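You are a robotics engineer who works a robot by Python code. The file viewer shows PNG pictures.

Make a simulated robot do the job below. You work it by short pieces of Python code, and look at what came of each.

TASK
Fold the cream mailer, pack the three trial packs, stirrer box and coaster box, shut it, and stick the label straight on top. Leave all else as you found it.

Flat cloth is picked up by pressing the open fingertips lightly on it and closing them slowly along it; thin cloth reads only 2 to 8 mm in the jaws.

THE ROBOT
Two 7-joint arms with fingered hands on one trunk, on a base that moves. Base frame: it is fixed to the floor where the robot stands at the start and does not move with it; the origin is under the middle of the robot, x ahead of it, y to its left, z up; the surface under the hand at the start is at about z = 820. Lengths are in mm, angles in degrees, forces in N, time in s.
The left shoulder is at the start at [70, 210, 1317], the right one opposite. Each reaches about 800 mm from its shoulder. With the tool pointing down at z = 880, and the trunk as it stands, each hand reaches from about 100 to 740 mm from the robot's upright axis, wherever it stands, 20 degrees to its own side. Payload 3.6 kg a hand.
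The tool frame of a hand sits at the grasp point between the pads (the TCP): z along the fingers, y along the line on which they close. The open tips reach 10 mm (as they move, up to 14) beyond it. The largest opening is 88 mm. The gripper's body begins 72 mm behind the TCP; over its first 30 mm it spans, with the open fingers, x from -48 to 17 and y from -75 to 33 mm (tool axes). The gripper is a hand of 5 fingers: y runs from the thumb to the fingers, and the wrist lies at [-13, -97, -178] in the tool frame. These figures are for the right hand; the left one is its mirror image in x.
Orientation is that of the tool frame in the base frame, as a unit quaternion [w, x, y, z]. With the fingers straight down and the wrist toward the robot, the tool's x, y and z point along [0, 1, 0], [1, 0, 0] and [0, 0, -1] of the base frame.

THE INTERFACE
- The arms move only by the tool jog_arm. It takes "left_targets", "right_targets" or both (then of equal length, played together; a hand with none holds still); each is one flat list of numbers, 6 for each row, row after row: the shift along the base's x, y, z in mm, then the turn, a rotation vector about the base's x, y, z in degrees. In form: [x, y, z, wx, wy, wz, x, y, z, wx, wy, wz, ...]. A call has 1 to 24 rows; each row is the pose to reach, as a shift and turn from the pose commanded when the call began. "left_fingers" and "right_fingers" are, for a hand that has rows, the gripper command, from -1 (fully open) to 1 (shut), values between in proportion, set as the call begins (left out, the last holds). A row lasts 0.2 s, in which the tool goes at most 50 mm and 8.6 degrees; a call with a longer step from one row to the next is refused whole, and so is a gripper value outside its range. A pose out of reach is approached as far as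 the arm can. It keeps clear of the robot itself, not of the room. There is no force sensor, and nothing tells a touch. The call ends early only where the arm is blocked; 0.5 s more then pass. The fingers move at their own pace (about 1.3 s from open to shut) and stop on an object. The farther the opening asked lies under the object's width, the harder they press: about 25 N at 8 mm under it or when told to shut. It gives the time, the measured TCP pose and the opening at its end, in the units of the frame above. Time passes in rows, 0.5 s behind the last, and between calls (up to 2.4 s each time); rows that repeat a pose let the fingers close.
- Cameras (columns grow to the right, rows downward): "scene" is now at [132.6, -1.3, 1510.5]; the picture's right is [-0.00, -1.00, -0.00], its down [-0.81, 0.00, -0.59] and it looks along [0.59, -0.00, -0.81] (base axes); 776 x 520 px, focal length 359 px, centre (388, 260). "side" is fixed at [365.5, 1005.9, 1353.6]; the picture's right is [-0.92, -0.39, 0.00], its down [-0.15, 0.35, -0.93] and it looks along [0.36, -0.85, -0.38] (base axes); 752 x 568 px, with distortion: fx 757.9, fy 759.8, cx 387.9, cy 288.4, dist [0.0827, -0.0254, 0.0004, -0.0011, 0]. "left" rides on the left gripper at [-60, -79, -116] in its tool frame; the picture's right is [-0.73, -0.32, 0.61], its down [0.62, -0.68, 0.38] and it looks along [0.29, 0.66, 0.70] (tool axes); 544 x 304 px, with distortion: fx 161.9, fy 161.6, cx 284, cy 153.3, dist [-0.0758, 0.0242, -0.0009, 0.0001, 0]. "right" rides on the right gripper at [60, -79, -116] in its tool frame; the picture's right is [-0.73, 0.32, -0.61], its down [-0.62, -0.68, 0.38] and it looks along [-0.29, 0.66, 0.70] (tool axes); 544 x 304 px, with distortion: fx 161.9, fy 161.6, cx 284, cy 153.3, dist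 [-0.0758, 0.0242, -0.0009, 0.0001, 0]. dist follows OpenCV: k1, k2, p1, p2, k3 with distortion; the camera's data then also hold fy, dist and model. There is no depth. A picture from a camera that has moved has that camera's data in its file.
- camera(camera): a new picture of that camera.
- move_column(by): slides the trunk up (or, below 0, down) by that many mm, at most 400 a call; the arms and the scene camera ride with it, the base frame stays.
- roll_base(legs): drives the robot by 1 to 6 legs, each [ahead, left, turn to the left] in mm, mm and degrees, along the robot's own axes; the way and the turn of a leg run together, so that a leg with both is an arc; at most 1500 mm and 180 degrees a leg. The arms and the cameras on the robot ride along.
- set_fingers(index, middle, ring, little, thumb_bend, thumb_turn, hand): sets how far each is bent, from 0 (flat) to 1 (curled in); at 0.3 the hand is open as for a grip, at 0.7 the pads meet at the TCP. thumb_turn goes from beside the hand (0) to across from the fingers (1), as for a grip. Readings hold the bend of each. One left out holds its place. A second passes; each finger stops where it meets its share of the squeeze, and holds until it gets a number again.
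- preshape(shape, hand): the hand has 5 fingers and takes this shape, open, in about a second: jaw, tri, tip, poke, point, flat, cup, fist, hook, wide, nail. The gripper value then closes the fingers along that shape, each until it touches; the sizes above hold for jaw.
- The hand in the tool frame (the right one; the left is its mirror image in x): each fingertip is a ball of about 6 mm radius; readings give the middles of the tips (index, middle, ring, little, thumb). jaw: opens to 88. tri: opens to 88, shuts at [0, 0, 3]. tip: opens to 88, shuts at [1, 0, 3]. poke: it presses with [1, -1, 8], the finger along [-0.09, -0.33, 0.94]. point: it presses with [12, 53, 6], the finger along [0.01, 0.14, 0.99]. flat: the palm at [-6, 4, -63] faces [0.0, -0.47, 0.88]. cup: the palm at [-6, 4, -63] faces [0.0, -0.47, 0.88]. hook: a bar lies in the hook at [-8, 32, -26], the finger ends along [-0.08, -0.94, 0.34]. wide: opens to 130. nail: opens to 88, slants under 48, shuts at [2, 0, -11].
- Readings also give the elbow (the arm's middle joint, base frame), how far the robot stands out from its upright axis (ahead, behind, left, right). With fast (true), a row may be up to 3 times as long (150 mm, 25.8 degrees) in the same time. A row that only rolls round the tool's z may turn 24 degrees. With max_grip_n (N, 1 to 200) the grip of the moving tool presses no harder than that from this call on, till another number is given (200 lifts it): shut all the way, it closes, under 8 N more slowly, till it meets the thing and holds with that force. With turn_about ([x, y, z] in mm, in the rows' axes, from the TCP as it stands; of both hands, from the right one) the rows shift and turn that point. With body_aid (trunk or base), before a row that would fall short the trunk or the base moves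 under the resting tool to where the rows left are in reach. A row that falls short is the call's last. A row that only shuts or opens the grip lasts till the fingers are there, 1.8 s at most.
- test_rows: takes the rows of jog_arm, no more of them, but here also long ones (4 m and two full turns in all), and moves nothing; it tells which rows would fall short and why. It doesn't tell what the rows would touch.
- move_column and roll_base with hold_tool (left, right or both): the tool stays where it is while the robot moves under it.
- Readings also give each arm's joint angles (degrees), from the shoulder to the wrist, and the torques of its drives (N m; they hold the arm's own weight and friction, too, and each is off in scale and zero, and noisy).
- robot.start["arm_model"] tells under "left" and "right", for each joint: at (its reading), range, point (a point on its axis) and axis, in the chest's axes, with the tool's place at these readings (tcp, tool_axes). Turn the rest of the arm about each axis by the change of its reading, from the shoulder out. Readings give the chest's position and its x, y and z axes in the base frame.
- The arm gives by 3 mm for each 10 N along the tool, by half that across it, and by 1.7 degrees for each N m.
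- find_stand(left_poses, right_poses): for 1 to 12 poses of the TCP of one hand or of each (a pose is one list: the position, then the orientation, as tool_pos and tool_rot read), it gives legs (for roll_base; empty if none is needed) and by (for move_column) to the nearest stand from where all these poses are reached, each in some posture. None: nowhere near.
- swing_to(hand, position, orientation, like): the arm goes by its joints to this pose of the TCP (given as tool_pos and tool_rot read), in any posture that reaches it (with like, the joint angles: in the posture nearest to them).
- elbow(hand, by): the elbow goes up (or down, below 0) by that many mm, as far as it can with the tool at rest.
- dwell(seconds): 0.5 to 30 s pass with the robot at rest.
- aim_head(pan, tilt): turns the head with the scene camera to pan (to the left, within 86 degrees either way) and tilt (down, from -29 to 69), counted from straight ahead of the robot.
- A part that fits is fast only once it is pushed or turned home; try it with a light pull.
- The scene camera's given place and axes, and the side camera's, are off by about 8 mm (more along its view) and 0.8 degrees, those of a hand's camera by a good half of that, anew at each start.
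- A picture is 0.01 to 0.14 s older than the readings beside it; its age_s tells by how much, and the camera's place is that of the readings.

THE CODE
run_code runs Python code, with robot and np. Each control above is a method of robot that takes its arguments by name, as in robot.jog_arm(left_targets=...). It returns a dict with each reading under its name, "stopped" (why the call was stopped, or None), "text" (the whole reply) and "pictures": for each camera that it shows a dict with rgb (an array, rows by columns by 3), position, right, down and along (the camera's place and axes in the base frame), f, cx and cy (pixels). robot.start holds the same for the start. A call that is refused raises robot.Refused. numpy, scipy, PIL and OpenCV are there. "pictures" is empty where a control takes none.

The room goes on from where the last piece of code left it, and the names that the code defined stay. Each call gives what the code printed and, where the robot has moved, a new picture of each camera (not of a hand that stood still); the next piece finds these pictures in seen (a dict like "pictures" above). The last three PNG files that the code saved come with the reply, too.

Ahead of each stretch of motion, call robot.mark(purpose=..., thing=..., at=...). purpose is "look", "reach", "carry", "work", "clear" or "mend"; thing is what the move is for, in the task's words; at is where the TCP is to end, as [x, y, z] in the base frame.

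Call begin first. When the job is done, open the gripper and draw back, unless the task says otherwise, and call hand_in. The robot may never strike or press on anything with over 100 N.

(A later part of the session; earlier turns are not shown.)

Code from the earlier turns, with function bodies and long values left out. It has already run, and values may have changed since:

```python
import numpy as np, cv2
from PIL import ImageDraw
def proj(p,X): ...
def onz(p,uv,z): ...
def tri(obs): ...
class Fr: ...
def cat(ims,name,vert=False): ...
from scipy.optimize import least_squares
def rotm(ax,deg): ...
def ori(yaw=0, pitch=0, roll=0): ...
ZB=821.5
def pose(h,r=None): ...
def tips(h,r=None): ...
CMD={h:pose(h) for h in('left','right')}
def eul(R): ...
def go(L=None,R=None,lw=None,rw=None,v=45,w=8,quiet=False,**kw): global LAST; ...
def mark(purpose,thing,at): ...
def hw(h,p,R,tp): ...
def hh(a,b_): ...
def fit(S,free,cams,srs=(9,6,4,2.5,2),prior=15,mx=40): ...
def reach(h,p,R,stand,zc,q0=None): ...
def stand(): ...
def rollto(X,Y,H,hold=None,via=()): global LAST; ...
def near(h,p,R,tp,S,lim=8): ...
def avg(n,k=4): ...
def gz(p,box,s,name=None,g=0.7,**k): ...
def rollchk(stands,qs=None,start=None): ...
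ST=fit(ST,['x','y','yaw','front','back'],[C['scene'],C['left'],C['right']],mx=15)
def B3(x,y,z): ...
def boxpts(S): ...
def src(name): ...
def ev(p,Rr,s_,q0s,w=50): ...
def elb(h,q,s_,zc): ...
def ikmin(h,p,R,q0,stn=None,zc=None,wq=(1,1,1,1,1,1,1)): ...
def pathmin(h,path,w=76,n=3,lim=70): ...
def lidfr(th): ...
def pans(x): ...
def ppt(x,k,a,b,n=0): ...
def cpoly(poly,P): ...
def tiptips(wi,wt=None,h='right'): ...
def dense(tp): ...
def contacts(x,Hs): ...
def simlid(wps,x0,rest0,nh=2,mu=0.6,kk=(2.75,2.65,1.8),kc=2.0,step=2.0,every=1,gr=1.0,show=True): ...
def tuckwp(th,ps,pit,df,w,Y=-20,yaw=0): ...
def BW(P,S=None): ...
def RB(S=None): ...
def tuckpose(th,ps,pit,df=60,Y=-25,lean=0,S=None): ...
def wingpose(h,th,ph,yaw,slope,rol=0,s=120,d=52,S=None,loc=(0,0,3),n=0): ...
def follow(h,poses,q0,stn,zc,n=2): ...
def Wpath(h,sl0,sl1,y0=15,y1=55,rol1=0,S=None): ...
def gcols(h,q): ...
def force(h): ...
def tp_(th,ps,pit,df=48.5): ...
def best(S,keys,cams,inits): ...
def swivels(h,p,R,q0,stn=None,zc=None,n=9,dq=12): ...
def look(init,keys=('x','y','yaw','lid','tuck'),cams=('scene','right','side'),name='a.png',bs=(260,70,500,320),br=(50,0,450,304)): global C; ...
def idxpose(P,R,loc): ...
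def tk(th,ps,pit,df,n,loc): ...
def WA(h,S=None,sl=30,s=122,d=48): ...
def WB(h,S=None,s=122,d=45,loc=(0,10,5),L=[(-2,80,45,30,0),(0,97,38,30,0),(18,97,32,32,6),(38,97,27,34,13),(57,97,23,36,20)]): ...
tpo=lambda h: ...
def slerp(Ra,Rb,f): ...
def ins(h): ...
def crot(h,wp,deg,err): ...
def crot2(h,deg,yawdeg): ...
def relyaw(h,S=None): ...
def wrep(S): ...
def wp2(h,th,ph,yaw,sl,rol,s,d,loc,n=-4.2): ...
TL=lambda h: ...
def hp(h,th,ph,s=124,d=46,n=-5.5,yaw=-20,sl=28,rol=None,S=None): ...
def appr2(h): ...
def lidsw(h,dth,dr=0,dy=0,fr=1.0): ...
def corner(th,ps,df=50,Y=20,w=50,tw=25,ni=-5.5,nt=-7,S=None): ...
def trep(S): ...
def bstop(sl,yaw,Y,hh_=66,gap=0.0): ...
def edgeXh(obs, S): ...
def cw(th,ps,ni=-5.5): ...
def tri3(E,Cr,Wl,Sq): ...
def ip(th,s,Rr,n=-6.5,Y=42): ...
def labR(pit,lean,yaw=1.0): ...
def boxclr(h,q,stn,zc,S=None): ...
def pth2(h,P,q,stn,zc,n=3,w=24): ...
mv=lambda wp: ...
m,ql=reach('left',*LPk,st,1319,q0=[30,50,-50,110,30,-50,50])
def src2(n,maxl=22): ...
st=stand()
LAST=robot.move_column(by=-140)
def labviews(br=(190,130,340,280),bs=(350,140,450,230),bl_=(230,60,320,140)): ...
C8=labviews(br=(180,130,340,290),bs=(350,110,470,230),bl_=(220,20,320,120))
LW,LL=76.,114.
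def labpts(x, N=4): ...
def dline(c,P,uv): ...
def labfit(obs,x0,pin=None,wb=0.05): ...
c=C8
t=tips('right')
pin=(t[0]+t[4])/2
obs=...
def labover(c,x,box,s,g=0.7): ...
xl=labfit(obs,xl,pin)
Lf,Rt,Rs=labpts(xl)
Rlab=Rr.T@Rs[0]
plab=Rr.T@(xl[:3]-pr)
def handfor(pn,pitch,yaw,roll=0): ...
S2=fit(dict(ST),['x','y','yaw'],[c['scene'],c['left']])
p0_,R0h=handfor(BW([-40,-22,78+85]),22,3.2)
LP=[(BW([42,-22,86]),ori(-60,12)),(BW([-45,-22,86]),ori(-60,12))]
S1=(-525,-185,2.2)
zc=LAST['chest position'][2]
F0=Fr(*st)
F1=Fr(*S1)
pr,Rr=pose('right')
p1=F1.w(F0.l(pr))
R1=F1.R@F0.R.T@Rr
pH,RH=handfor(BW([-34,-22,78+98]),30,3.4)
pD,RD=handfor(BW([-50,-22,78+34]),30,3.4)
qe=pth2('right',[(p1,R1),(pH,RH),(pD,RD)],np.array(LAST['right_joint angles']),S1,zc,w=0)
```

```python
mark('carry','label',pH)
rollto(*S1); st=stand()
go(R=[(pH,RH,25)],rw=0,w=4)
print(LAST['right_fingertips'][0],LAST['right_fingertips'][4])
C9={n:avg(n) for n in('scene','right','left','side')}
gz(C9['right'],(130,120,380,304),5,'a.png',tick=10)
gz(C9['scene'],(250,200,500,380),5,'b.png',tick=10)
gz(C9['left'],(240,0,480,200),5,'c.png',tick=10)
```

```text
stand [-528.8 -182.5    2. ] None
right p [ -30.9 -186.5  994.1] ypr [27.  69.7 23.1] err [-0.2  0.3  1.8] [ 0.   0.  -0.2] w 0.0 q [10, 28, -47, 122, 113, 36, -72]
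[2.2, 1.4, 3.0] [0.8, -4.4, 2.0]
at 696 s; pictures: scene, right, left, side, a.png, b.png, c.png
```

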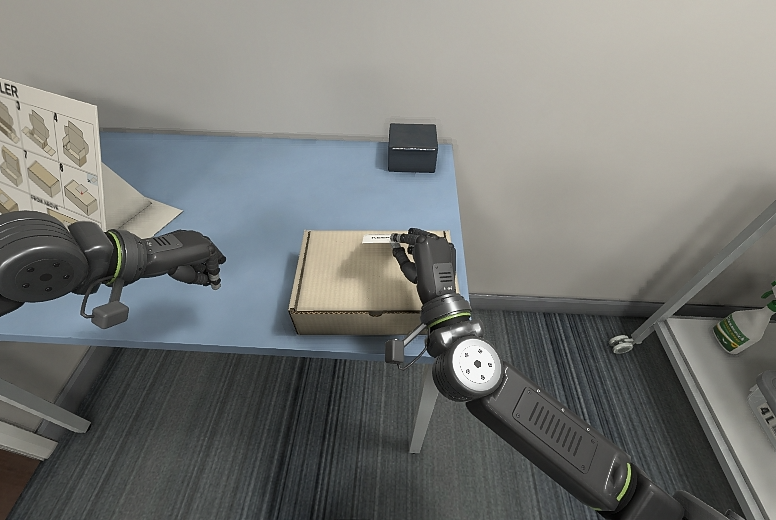

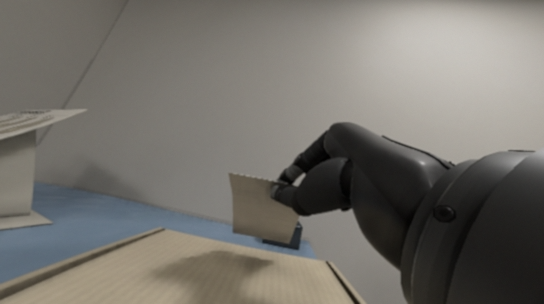

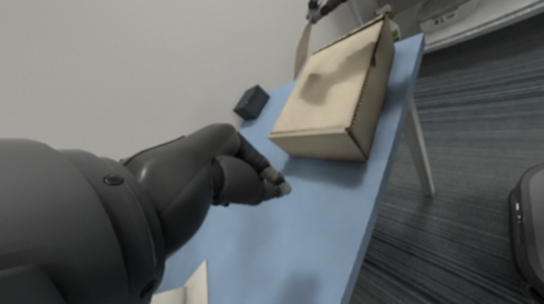

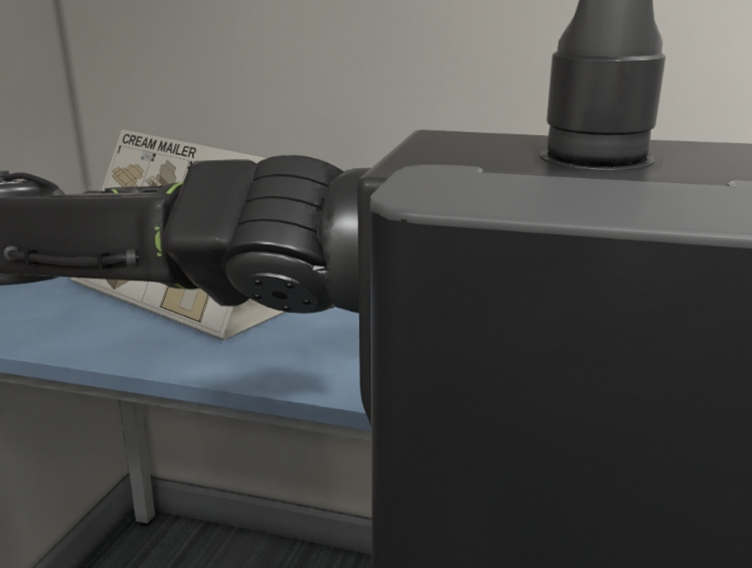

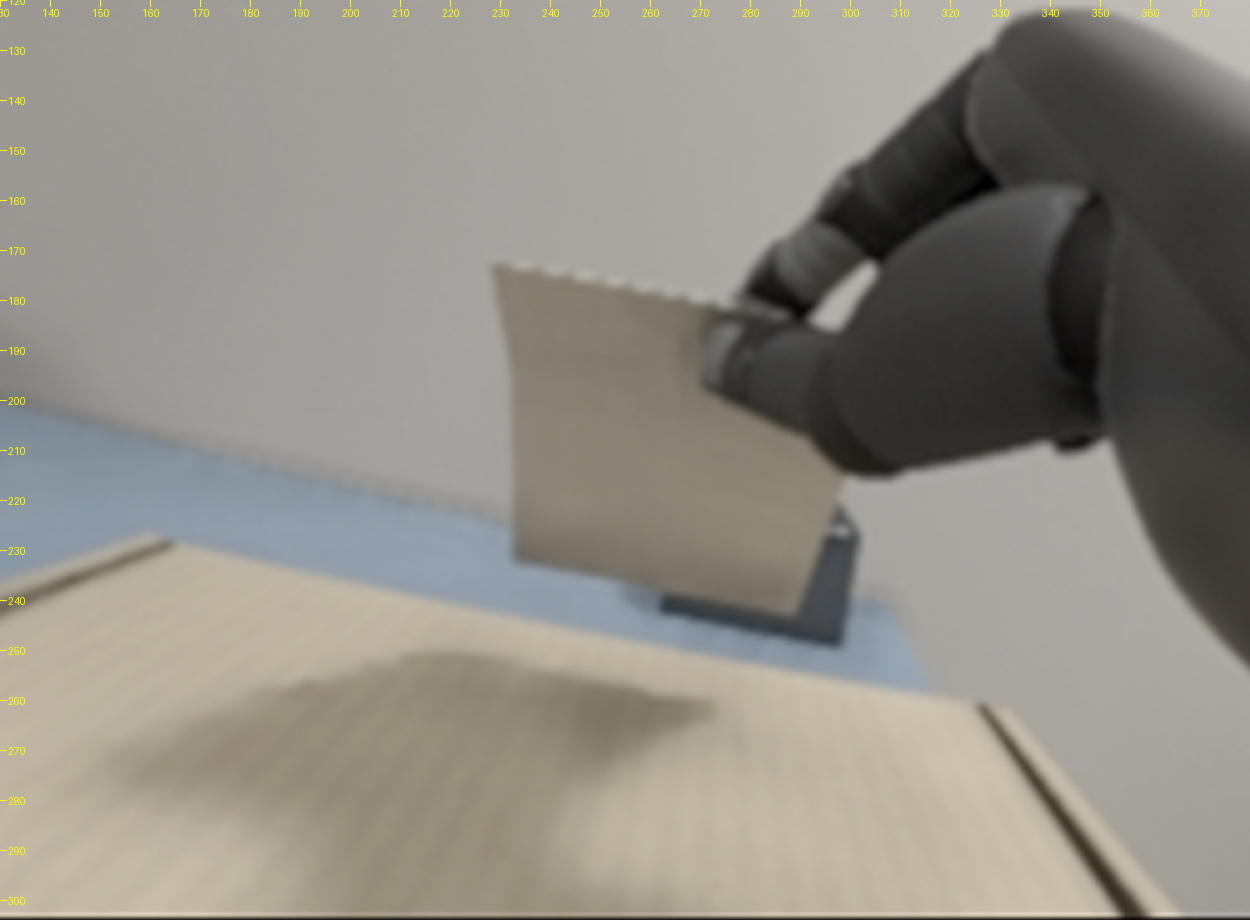

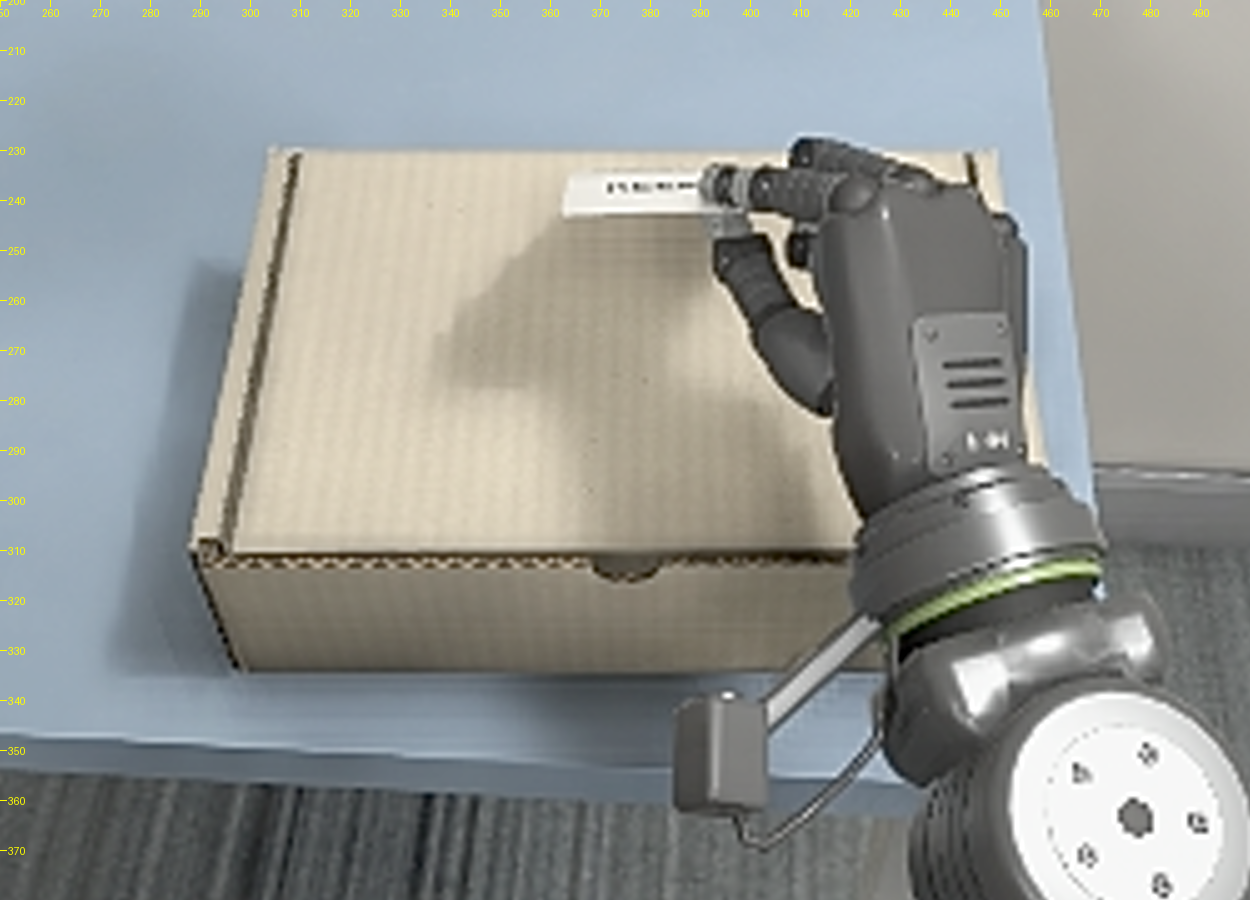

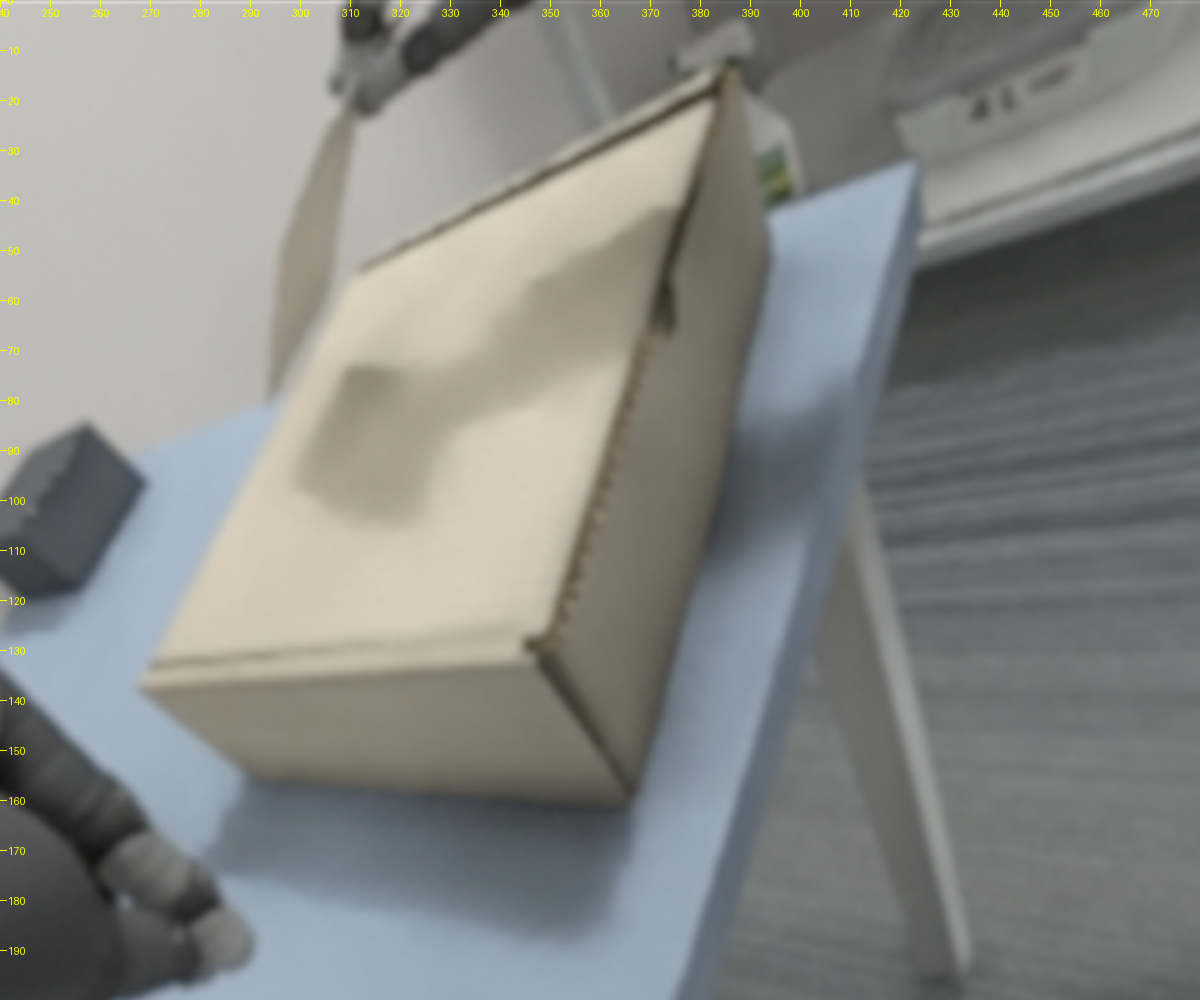

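```python
c=C9; t=tips('right'); pin=(t[0]+t[4])/2
obs=[(c['right'],'NL',(228.3,172.6),1),(c['right'],'N',(270,180.3),1),(c['right'],'N',(287,183.6),1),(c['right'],'L',(232.3,192),1),(c['right'],'L',(233,213),1),(c['right'],'FL',(232.7,232),1),(c['right'],'FR',(289.2,243.3),1),(c['right'],'R',(298.5,216.5),1),
     (c['scene'],'NL',(362.4,243.3),1),(c['scene'],'N',(390,242.6),1),(c['scene'],'L',(363.8,235),1),(c['left'],'FL',(293.8,80.5),.5),(c['left'],'FR',(305.5,57.5),.5),(c['left'],'L',(296,50),.5),(c['left'],'L',(303,30),.5),(c['left'],'R',(310,30),.5)]
xl=labfit(obs,[-43,-177,998,3,30,0,7,7,6],pin); print(xl.round(1)); Lf,Rt,Rs=labpts(xl); print(Lf[[0,-1]].round(1),Rt[[0,-1]].round(1))
# box as a cuboid
def cub(x):
    Rb=rotm([0,0,1],x[2]); o=np.array([x[0],x[1],0]); f=lambda a,b,z:o+Rb@[a*x[3],b*x[4],0]+[0,0,z]
    return {'BLt':f(1,1,x[5]),'BRt':f(1,-1,x[5]),'FLt':f(-1,1,x[5]),'FRt':f(-1,-1,x[5]),'FLb':f(-1,1,820),'BLb':f(1,1,820),'FRb':f(-1,-1,820)}
bo_=[('scene','BLt',(303.7,229.3)),('scene','BRt',(449.3,229.7)),('scene','FLt',(287.8,309)),('scene','FLb',(297.5,334)),('right','BLt',(160,226.3)),('right','BRt',(331.5,261.8)),('left','BLt',(267.2,137)),('left','FLt',(347,131.5)),('left','FLb',(366,160.5)),('left','FRt',(386,13)),('left','BLb',(290,155))]
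s=least_squares(lambda x:np.concatenate([proj(c[n],cub(x)[k][None])[0]-uv for n,k,uv in bo_]),[-9,-154,3.4,89,134,900]); print(s.x.round(1),s.fun.round(1))
for n in('scene','right','left'):
    s1=least_squares(lambda x:np.concatenate([proj(c[n],cub([*x,*s.x[3:]])[k][None])[0]-uv for m,k,uv in bo_ if m==n]),s.x[:3]); print(n,s1.x.round(1),s1.fun.round(1))
print(onz(c['scene'],[(297,310.2),(420,309.8)],897).round(1))
```

```text
cost 1.42 [ 0.2 -0.4 -0.1 -0.1 -0.2  0.2 -0.2  0.4  0.1 -0.4  0.5 -0.3 -0.  -0.4  0.1 -0.5  1.   0.1  0.1 -0.1  0.1 -0.5 -0.3  0.  -0.   0.1  0.1  0.1]
[ -41.8 -176.1  999.1    3.4   28.1   -0.4    7.1    8.     7.6]
[[ -44.2 -138.2  998.8]
 [  42.9 -133.1  927.4]] [[ -39.4 -214.   999.4]
 [  47.7 -209.   927.9]]
[  -6.1 -154.1    3.    86.1  132.8  902.5] [ 1.3  0.2 -0.3  0.5  0.8  0.3  0.8  1.5  1.2  1.   0.5 -0.5 -0.7  0.2 -1.4  0.7  1.5  2.5 -1.4 -0.1  1.5  1.9]
scene [  -5.2 -152.8    2.9] [ 0.8 -0.3 -0.9  0.2 -0.  -0.4  0.1  0.8]
right [  -7.6 -150.2    2.1] [ 0.1  0.5 -0.3  0.2]
left [  -5.8 -156.5    2.8] [-0.3 -1.  -1.6 -0.5  1.3  1.3 -0.9 -0.9  1.7  0.8]
[[ -96.7  -37.6  897. ]
 [ -85.4 -227.6  897. ]]
at 696 s; pictures: none, as the robot has not moved
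```

```python
ST.update(x=-6.0,y=-153.5,yaw=3.1)
pr,Rr=pose('right'); RH=CMD['right'][1]; off=CMD['right'][0]-xl[:3]
dirx=RB()@[1,0,0]; far=BW([57,-22,0]); ZL=900
RP=[]
for h_,sp in[(71.5,87),(62,95),(53,100.8),(43,104.8),(34,107.3)]:
    pn=far-dirx*sp; pn[2]=ZL+h_; RP.append((pn+off+[0,0,1.5],RH,6)); print(pn.round(1),RP[-1][0].round(1),near('right',RP[-1][0],RH,tiptips(0),ST,20))
RLp=ori(-60,12); PK=np.array([-1,-1,8.])
def lp(x,y,z,R=None): R=RLp if R is None else R; return (BW([x,y,z])-R@PK,R)
poketips=np.array([[-1,-1,2],[7,-2.6,-42],[21,-6,-47],[31,-6,-53],[0,-30,-45.]])
for x,y,z in[(40,50,125),(42,-22,100),(42,-22,79),(10,-22,79)]:
    p_,R_=lp(x,y,z); print(p_.round(),reach('left',p_,R_,st,1181,q0=ql),hh(hw('left',p_,R_,poketips),hw('right',RP[-1][0],RH,tiptips(0))),near('left',p_,R_,poketips,ST,25))
pth2('left',[pose('left'),lp(40,50,125),lp(42,-22,100),lp(42,-22,79)],np.array(LAST['left_joint angles']),st,1181,n=2,w=0)
src2('plan')
```

```text
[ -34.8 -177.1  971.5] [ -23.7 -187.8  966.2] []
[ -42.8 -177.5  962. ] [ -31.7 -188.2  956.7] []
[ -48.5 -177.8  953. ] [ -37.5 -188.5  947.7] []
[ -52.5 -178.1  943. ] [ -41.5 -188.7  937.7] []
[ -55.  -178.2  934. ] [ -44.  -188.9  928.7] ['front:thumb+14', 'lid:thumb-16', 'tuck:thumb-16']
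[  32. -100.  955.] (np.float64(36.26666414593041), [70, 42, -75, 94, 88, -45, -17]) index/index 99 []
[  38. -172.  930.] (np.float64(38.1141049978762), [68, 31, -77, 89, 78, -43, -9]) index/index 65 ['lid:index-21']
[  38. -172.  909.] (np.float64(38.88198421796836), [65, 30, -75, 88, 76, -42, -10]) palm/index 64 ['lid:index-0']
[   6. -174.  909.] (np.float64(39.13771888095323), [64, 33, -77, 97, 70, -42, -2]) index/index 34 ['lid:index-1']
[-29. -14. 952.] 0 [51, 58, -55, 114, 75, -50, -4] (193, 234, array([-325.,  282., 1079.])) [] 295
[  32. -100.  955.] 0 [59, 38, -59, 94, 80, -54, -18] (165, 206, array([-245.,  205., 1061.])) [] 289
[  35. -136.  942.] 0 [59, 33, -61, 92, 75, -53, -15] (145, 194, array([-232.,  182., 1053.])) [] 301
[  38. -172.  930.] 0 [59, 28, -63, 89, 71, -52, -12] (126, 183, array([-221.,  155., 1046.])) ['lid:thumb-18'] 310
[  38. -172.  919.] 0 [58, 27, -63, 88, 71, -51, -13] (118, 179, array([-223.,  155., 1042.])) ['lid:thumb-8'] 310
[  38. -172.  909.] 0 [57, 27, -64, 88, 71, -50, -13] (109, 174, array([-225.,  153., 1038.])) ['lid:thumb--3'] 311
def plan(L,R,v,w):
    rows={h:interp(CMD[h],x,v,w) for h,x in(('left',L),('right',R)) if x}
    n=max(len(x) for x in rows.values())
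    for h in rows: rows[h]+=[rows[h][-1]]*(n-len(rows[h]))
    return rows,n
at 696 s; pictures: none, as the robot has not moved
```

```python
mark('carry','label',RP[-1][0])
LAST=robot.preshape(shape='poke',hand='left'); print(LAST['left_fingertips'])
go(L=[(*lp(40,55,120),22)],R=[(RP[0][0],RH,9)]+RP[1:],rw=0,w=3)
print(LAST['right_fingertips'][0],LAST['right_fingertips'][4],force('right')[0])
def views():
    C={n:avg(n) for n in('scene','right','left')}
    gz(C['right'],(130,120,380,304),5,'a.png',tick=10)
    gz(C['scene'],(280,205,470,345),7,'b.png',tick=10)
    gz(C['left'],(220,40,460,260),5,'c.png',tick=10); return C
C10=views()
```

```text
[[-1.2, 6.2, 4.2], [6.4, -1.7, -37.0], [21.3, -6.2, -42.6], [32.9, -6.7, -46.4], [-10.3, 1.3, -32.2]]
left p [ 31.5 -95.2 952.3] ypr [-60.   12.1   0.2] err [-0.   0.1  2.8] [-0.  -0.2 -0. ] w 0.2 q [56, 38, -56, 96, 79, -56, -19]
right p [ -44.1 -189.7  929.8] ypr [27.  69.8 23.1] err [-0.1 -0.9  1.1] [ 0.  -0.1 -0.2] w 0.0 q [4, 27, -48, 114, 92, 35, -53]
[2.2, 1.4, 3.0] [0.8, -4.4, 2.0] [ 1.2  1.2 -1.2]
at 701 s; pictures: scene, right, left, side, a.png, b.png, c.png
```

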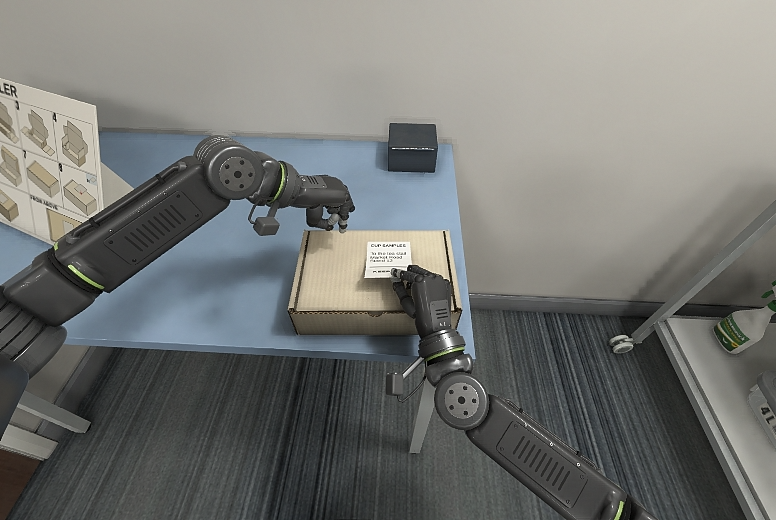

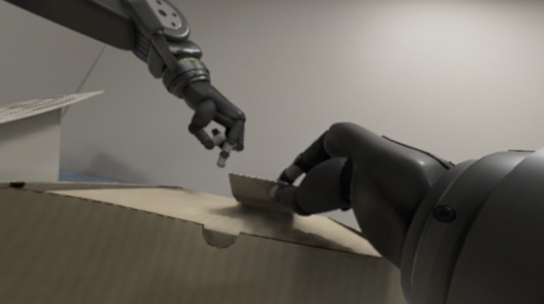

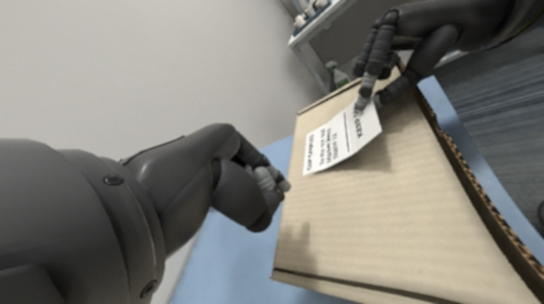

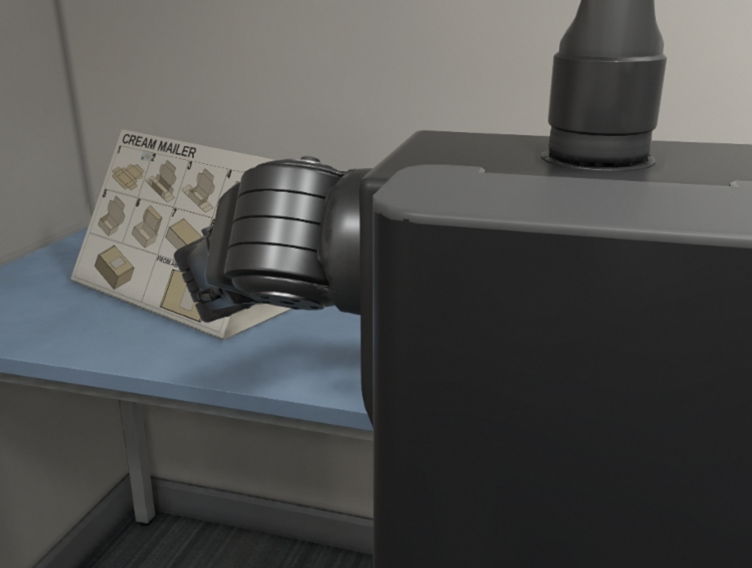

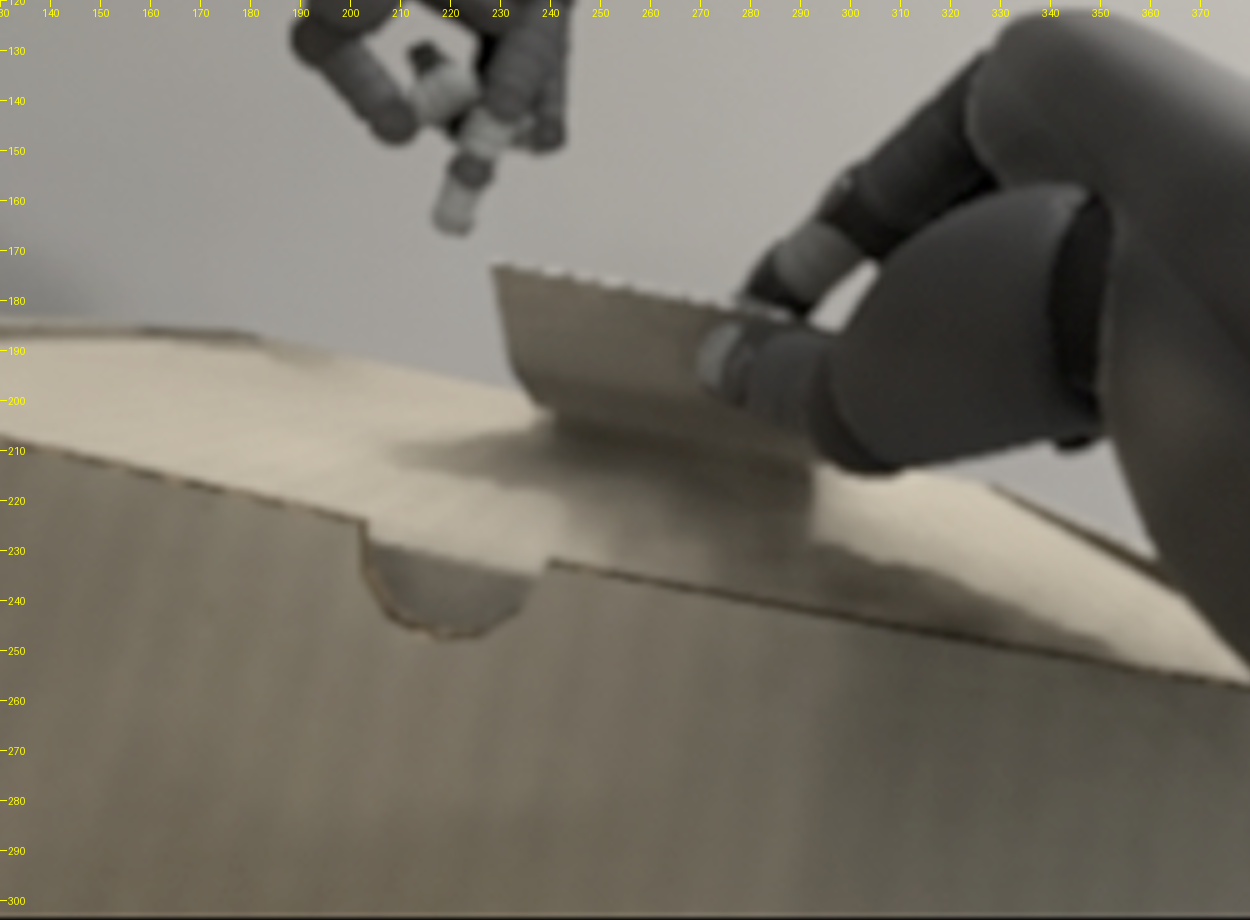

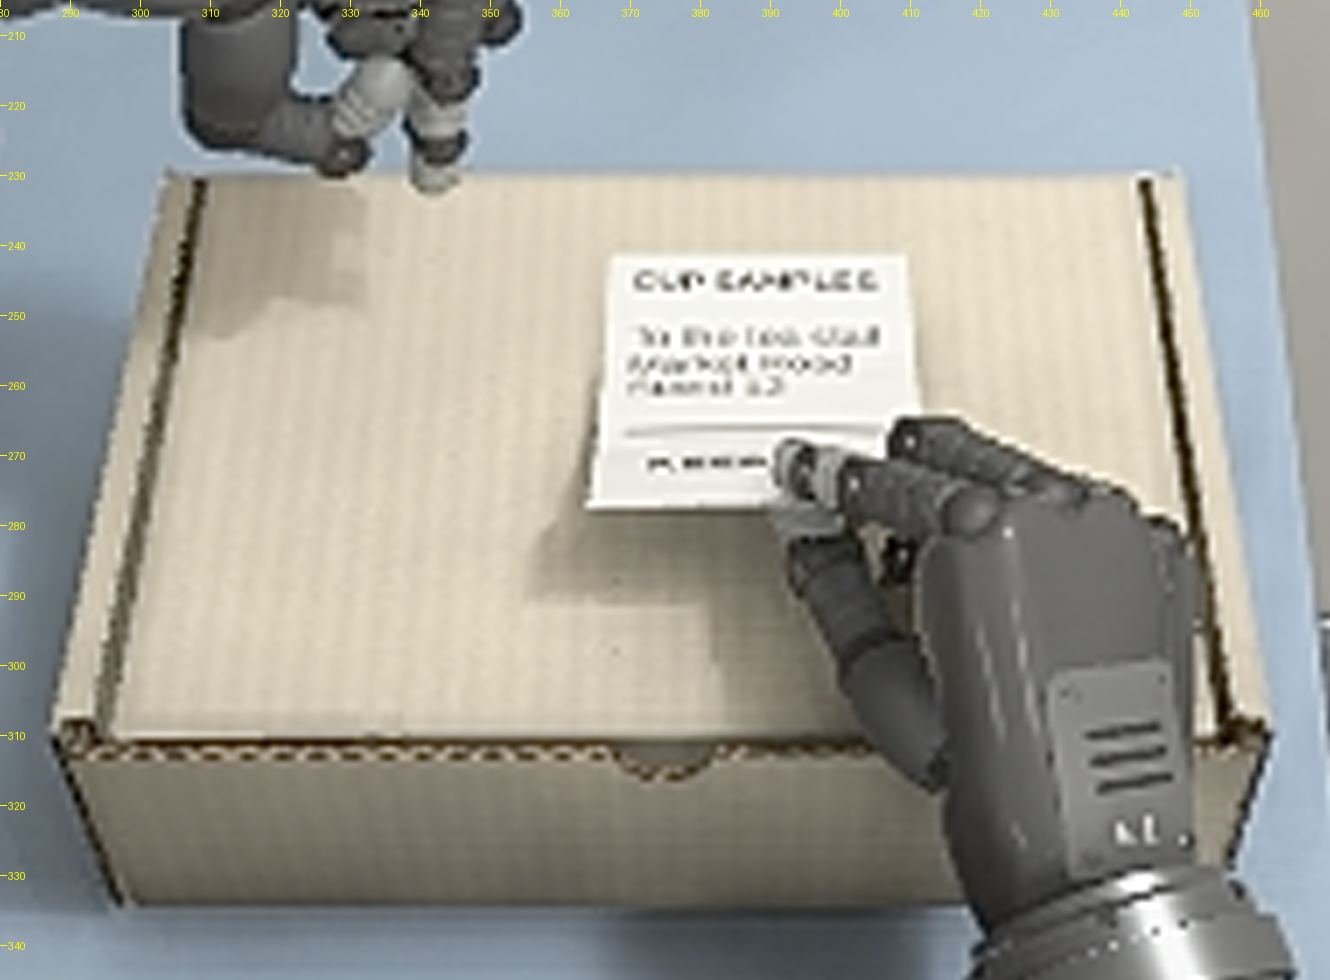

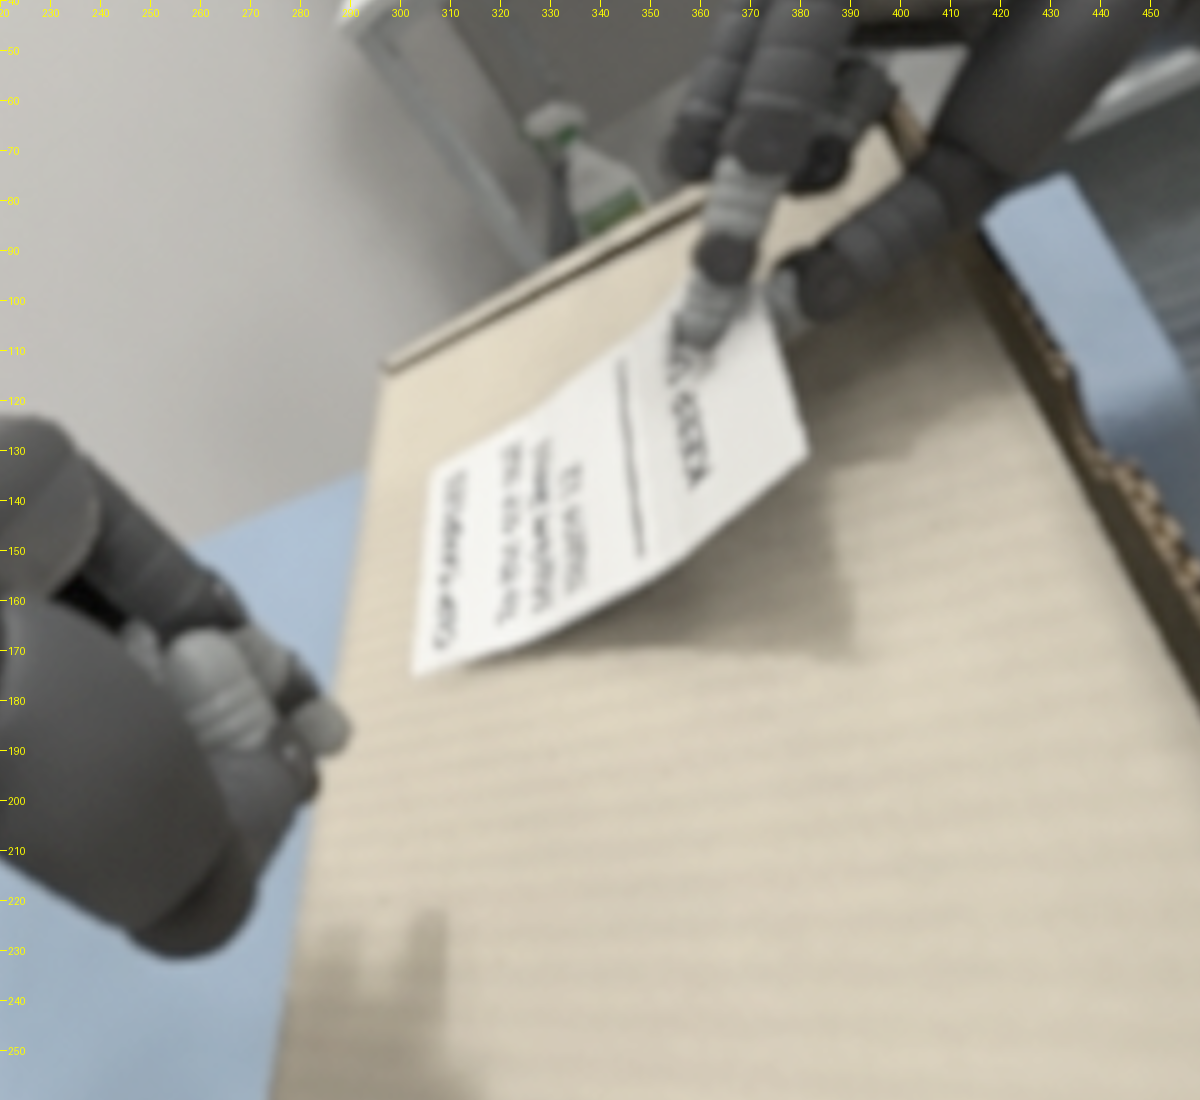

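```python
c=C10
def inbox(P): return ((np.array(P)-[ST['x'],ST['y'],ZB])@RB()).round(1)
for n,FL,FR in(('scene',(367.2,241.2),(409.2,241.2)),('left',(302.3,175.3),(306.5,133.8))):
    P=inbox(onz(c[n],[FL,FR],901)); print(n,P.tolist(),np.degrees(np.arctan2(P[1,0]-P[0,0],P[0,1]-P[1,1])).round(1))
print('scene lid',inbox(onz(c['scene'],[(304,229.5),(449,229.7),(309.5,231),(443,231)],902)).tolist(),inbox(onz(c['scene'],[(296,310.3),(453,310)],897)).tolist())
print('left lid',inbox(onz(c['left'],[(296.3,113),(273.5,259),(287,177)],902)).tolist())
for k,o in(('FL',[(c['scene'],(367.2,241.2)),(c['left'],(302.3,175.3))]),('FR',[(c['scene'],(409.2,241.2)),(c['left'],(306.5,133.8))]),('NL',[(c['scene'],(363.7,277.6)),(c['left'],(382,130.8)),(c['right'],(228.3,172.6))])):
    X,e=tri(o); print(k,inbox(X),e)
```

```text
scene [[58.3, 16.1, 79.5], [58.6, -59.4, 79.5]] 0.2
left [[57.8, 11.9, 79.5], [57.3, -63.6, 79.5]] -0.4
scene lid [[86.4, 133.1, 80.5], [87.1, -134.1, 80.5], [82.6, 122.5, 80.5], [83.7, -122.6, 80.5]] [[-84.4, 121.3, 75.5], [-83.6, -121.5, 75.5]]
left lid [[86.6, -133.4, 80.5], [85.6, 112.2, 80.5], [84.8, 8.7, 80.5]]
FL [53.5 15.7 84.8] [array([ 0., -0.]), array([0.1, 0. ])]
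FR [ 54.4 -58.9  83.6] [array([-0. ,  0.2]), array([-0.2, -0. ])]
NL [-50.   15.6 114.1] [array([ 0.7, -0.1]), array([0.6, 1.3]), array([-0.1, -0.8])]
at 701 s; pictures: none, as the robot has not moved
```

```python
TC=np.array([-1.2,6.2,4.2])
def lp(x,y,z,R=None): R=RLp if R is None else R; return (BW([x,y,z+6])-R@TC,R)
f0=force('left')[0]; print(f0)
mark('work','label',lp(42,-22,77)[0])
go(L=[(*lp(42,-15,102),22),(*lp(42,-22,88),10),(*lp(42,-22,77),4)])
print(force('left')[0],LAST['left_fingertips'][0],inbox(tips('left')[0]))
C11=views()
```

```text
[-0.1  0.6 -0.3]
left p [  35.9 -166.9  909.5] ypr [-60.   12.1   0.2] err [ 1.2 -0.3  2.2] [-0.  -0.2 -0. ] w 0.2 q [56, 28, -62, 90, 70, -51, -13]
[ 0.7 -0.1 -3.4] [-2.2, -1.7, 1.9] [ 38.6 -15.5  85.8]
at 703 s; pictures: scene, left, side, a.png, b.png, c.png
```

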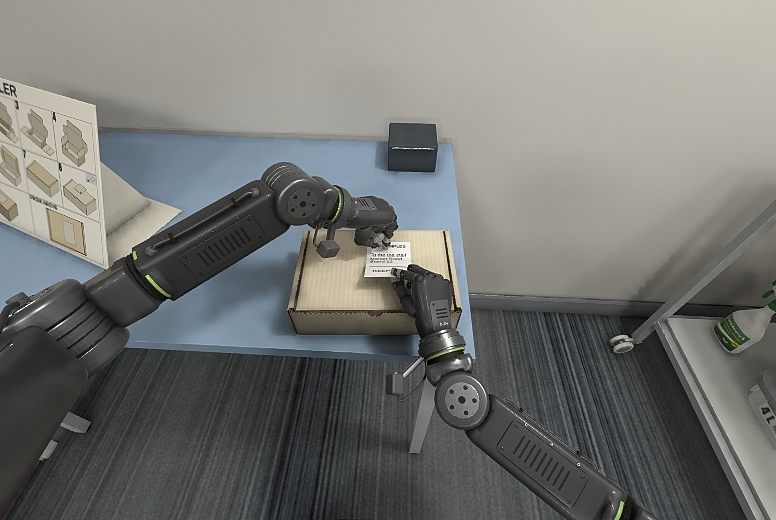

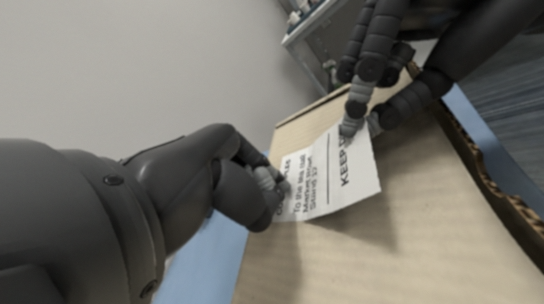

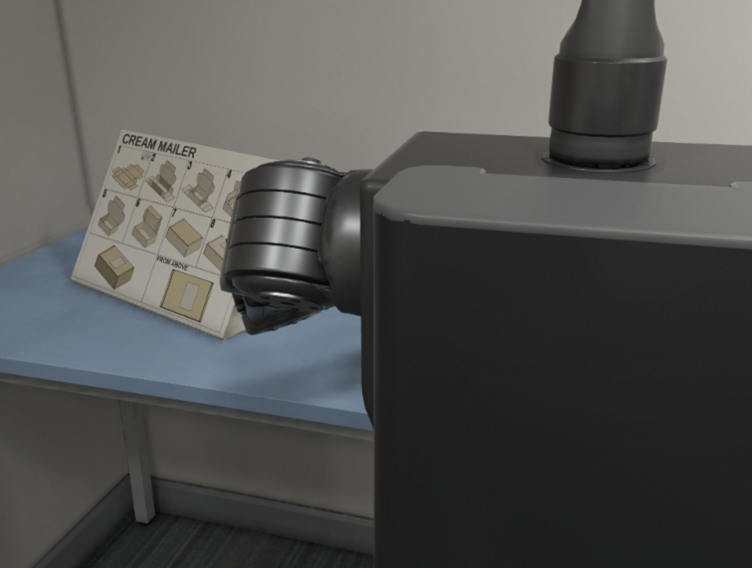

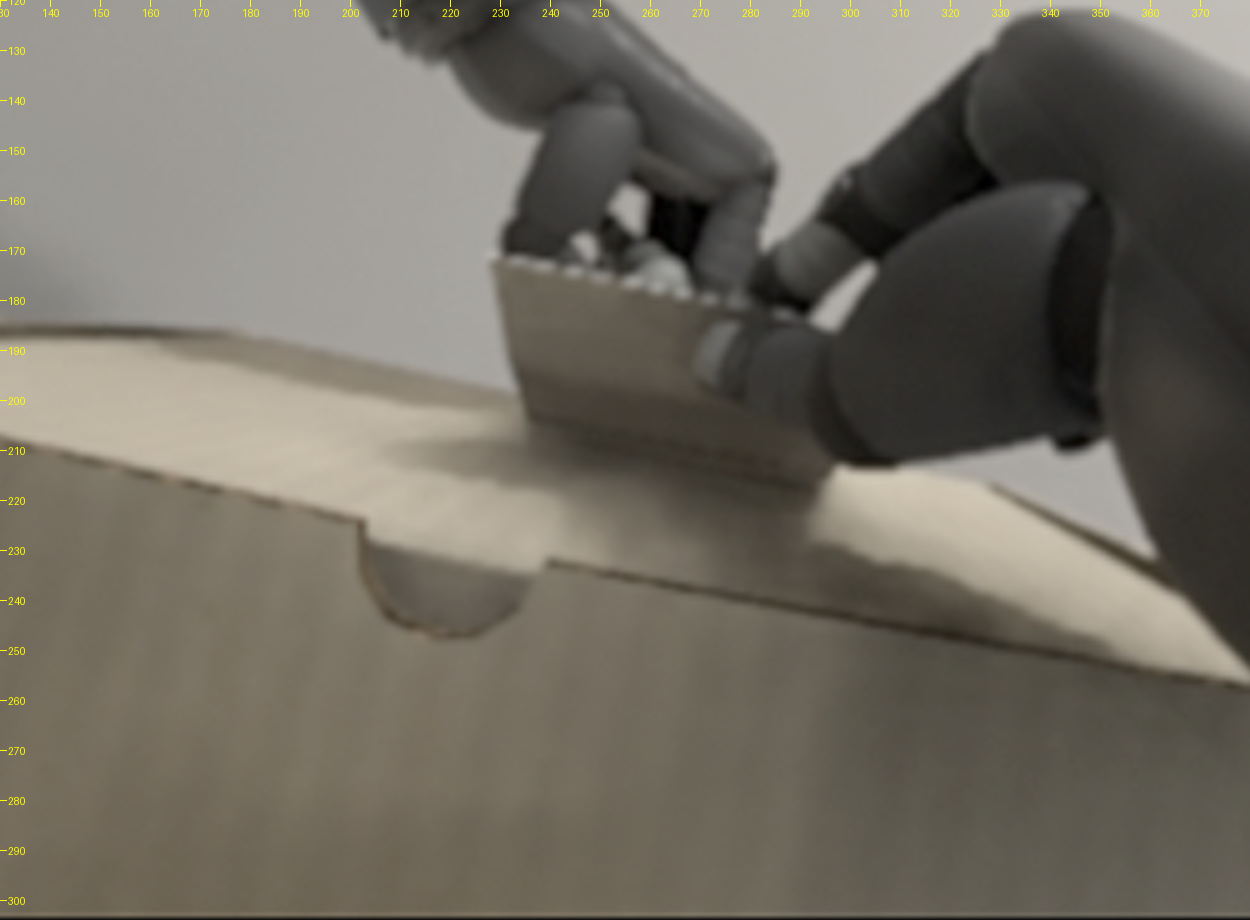

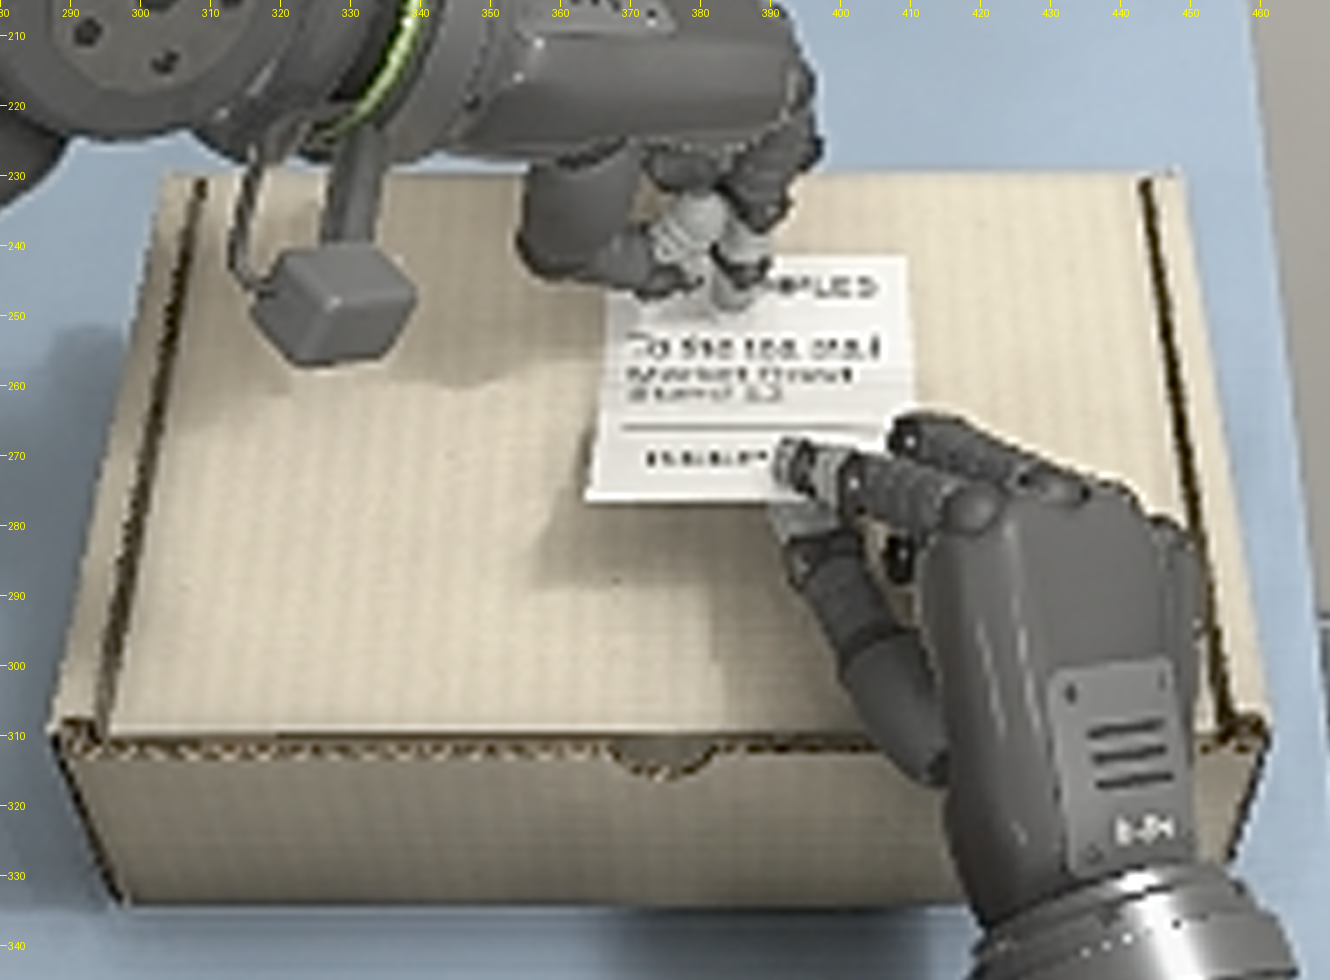

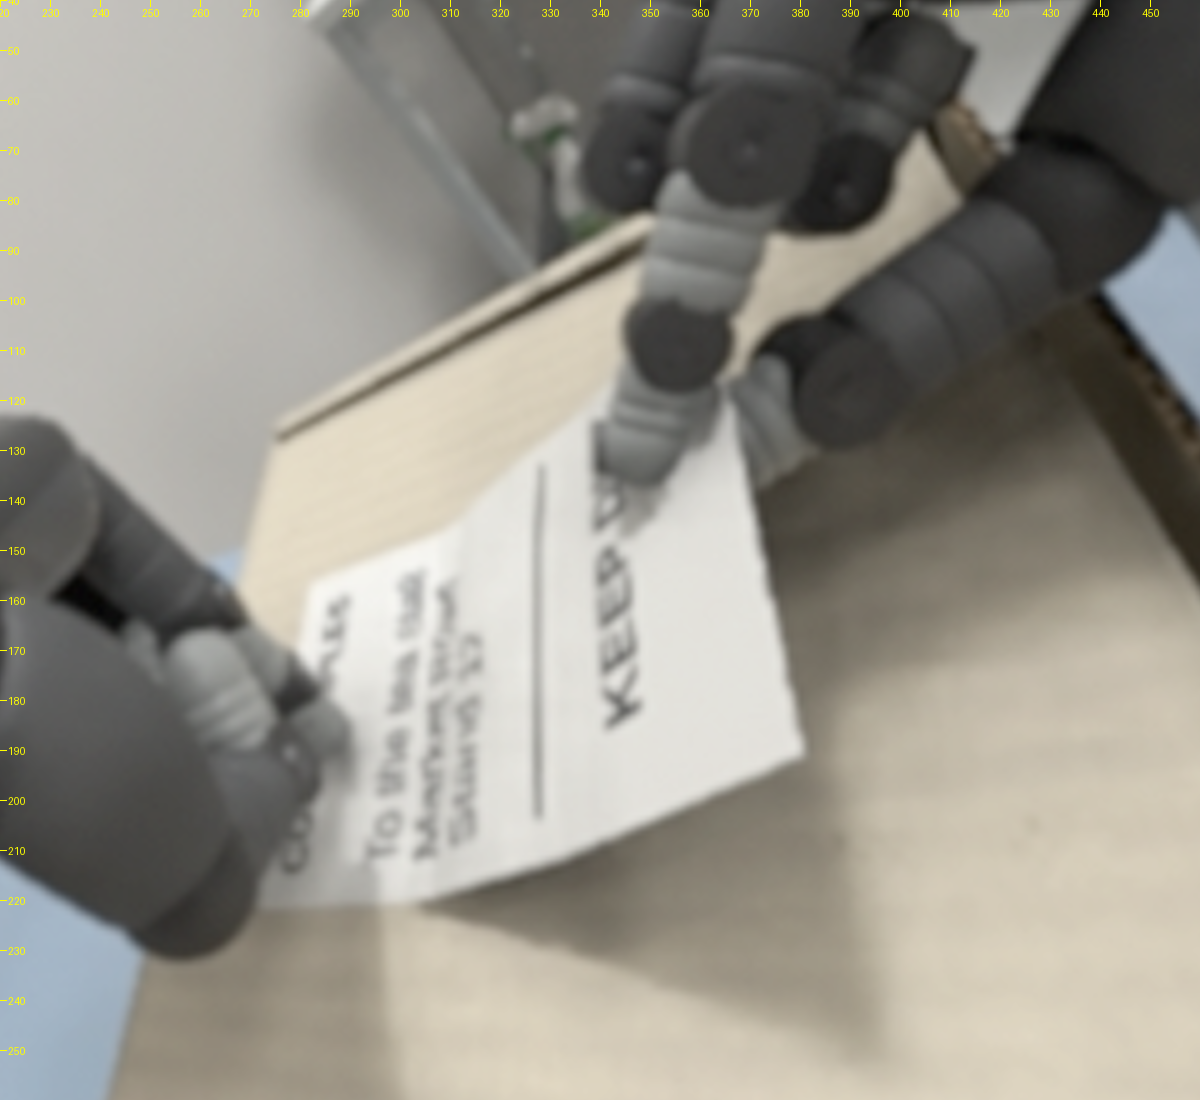

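```python
pR=CMD['right'][0].copy(); pLf=CMD['left'][0].copy()
mark('clear','label',pR+[-75,-12,22])
go(L=[(pLf+[0,0,-1.5],RLp)],R=[(pR,RH),(pR,RH),(pR,RH)],rw=16,max_grip_n=200)
print(force('left')[0],LAST['left_fingertips'][0],LAST['right_fingertips'][0],LAST['right_fingertips'][4])
if LAST['right_width']>6:
    go(R=[(pR+[-24,-1,0],RH,8),(pR+[-75,-12,22],RH,20)],rw=16)
C12=views()
```

```text
left p [  35.5 -167.1  909. ] ypr [-60.   12.2   0.2] err [ 0.8 -0.5  3.2] [-0.1 -0.3 -0. ] w 0.2 q [56, 28, -62, 90, 70, -51, -13]
right p [ -44.3 -190.2  930. ] ypr [27.  69.8 23.1] err [-0.3 -1.4  1.3] [ 0.  -0.1 -0.2] w 19.9 q [4, 27, -48, 114, 92, 35, -53]
[ 0.5  0.5 -5.9] [-1.0, -0.3, 1.7] [0.0, 17.2, 3.0] [-0.2, -19.0, 2.2]
right p [-120.4 -202.6  951.9] ypr [27.  69.8 23.1] err [-1.4 -1.8  1.2] [ 0.  -0.1 -0.2] w 15.5 q [-7, 33, -49, 128, 90, 39, -59]
at 706 s; pictures: scene, right, side, a.png, b.png, c.png
```

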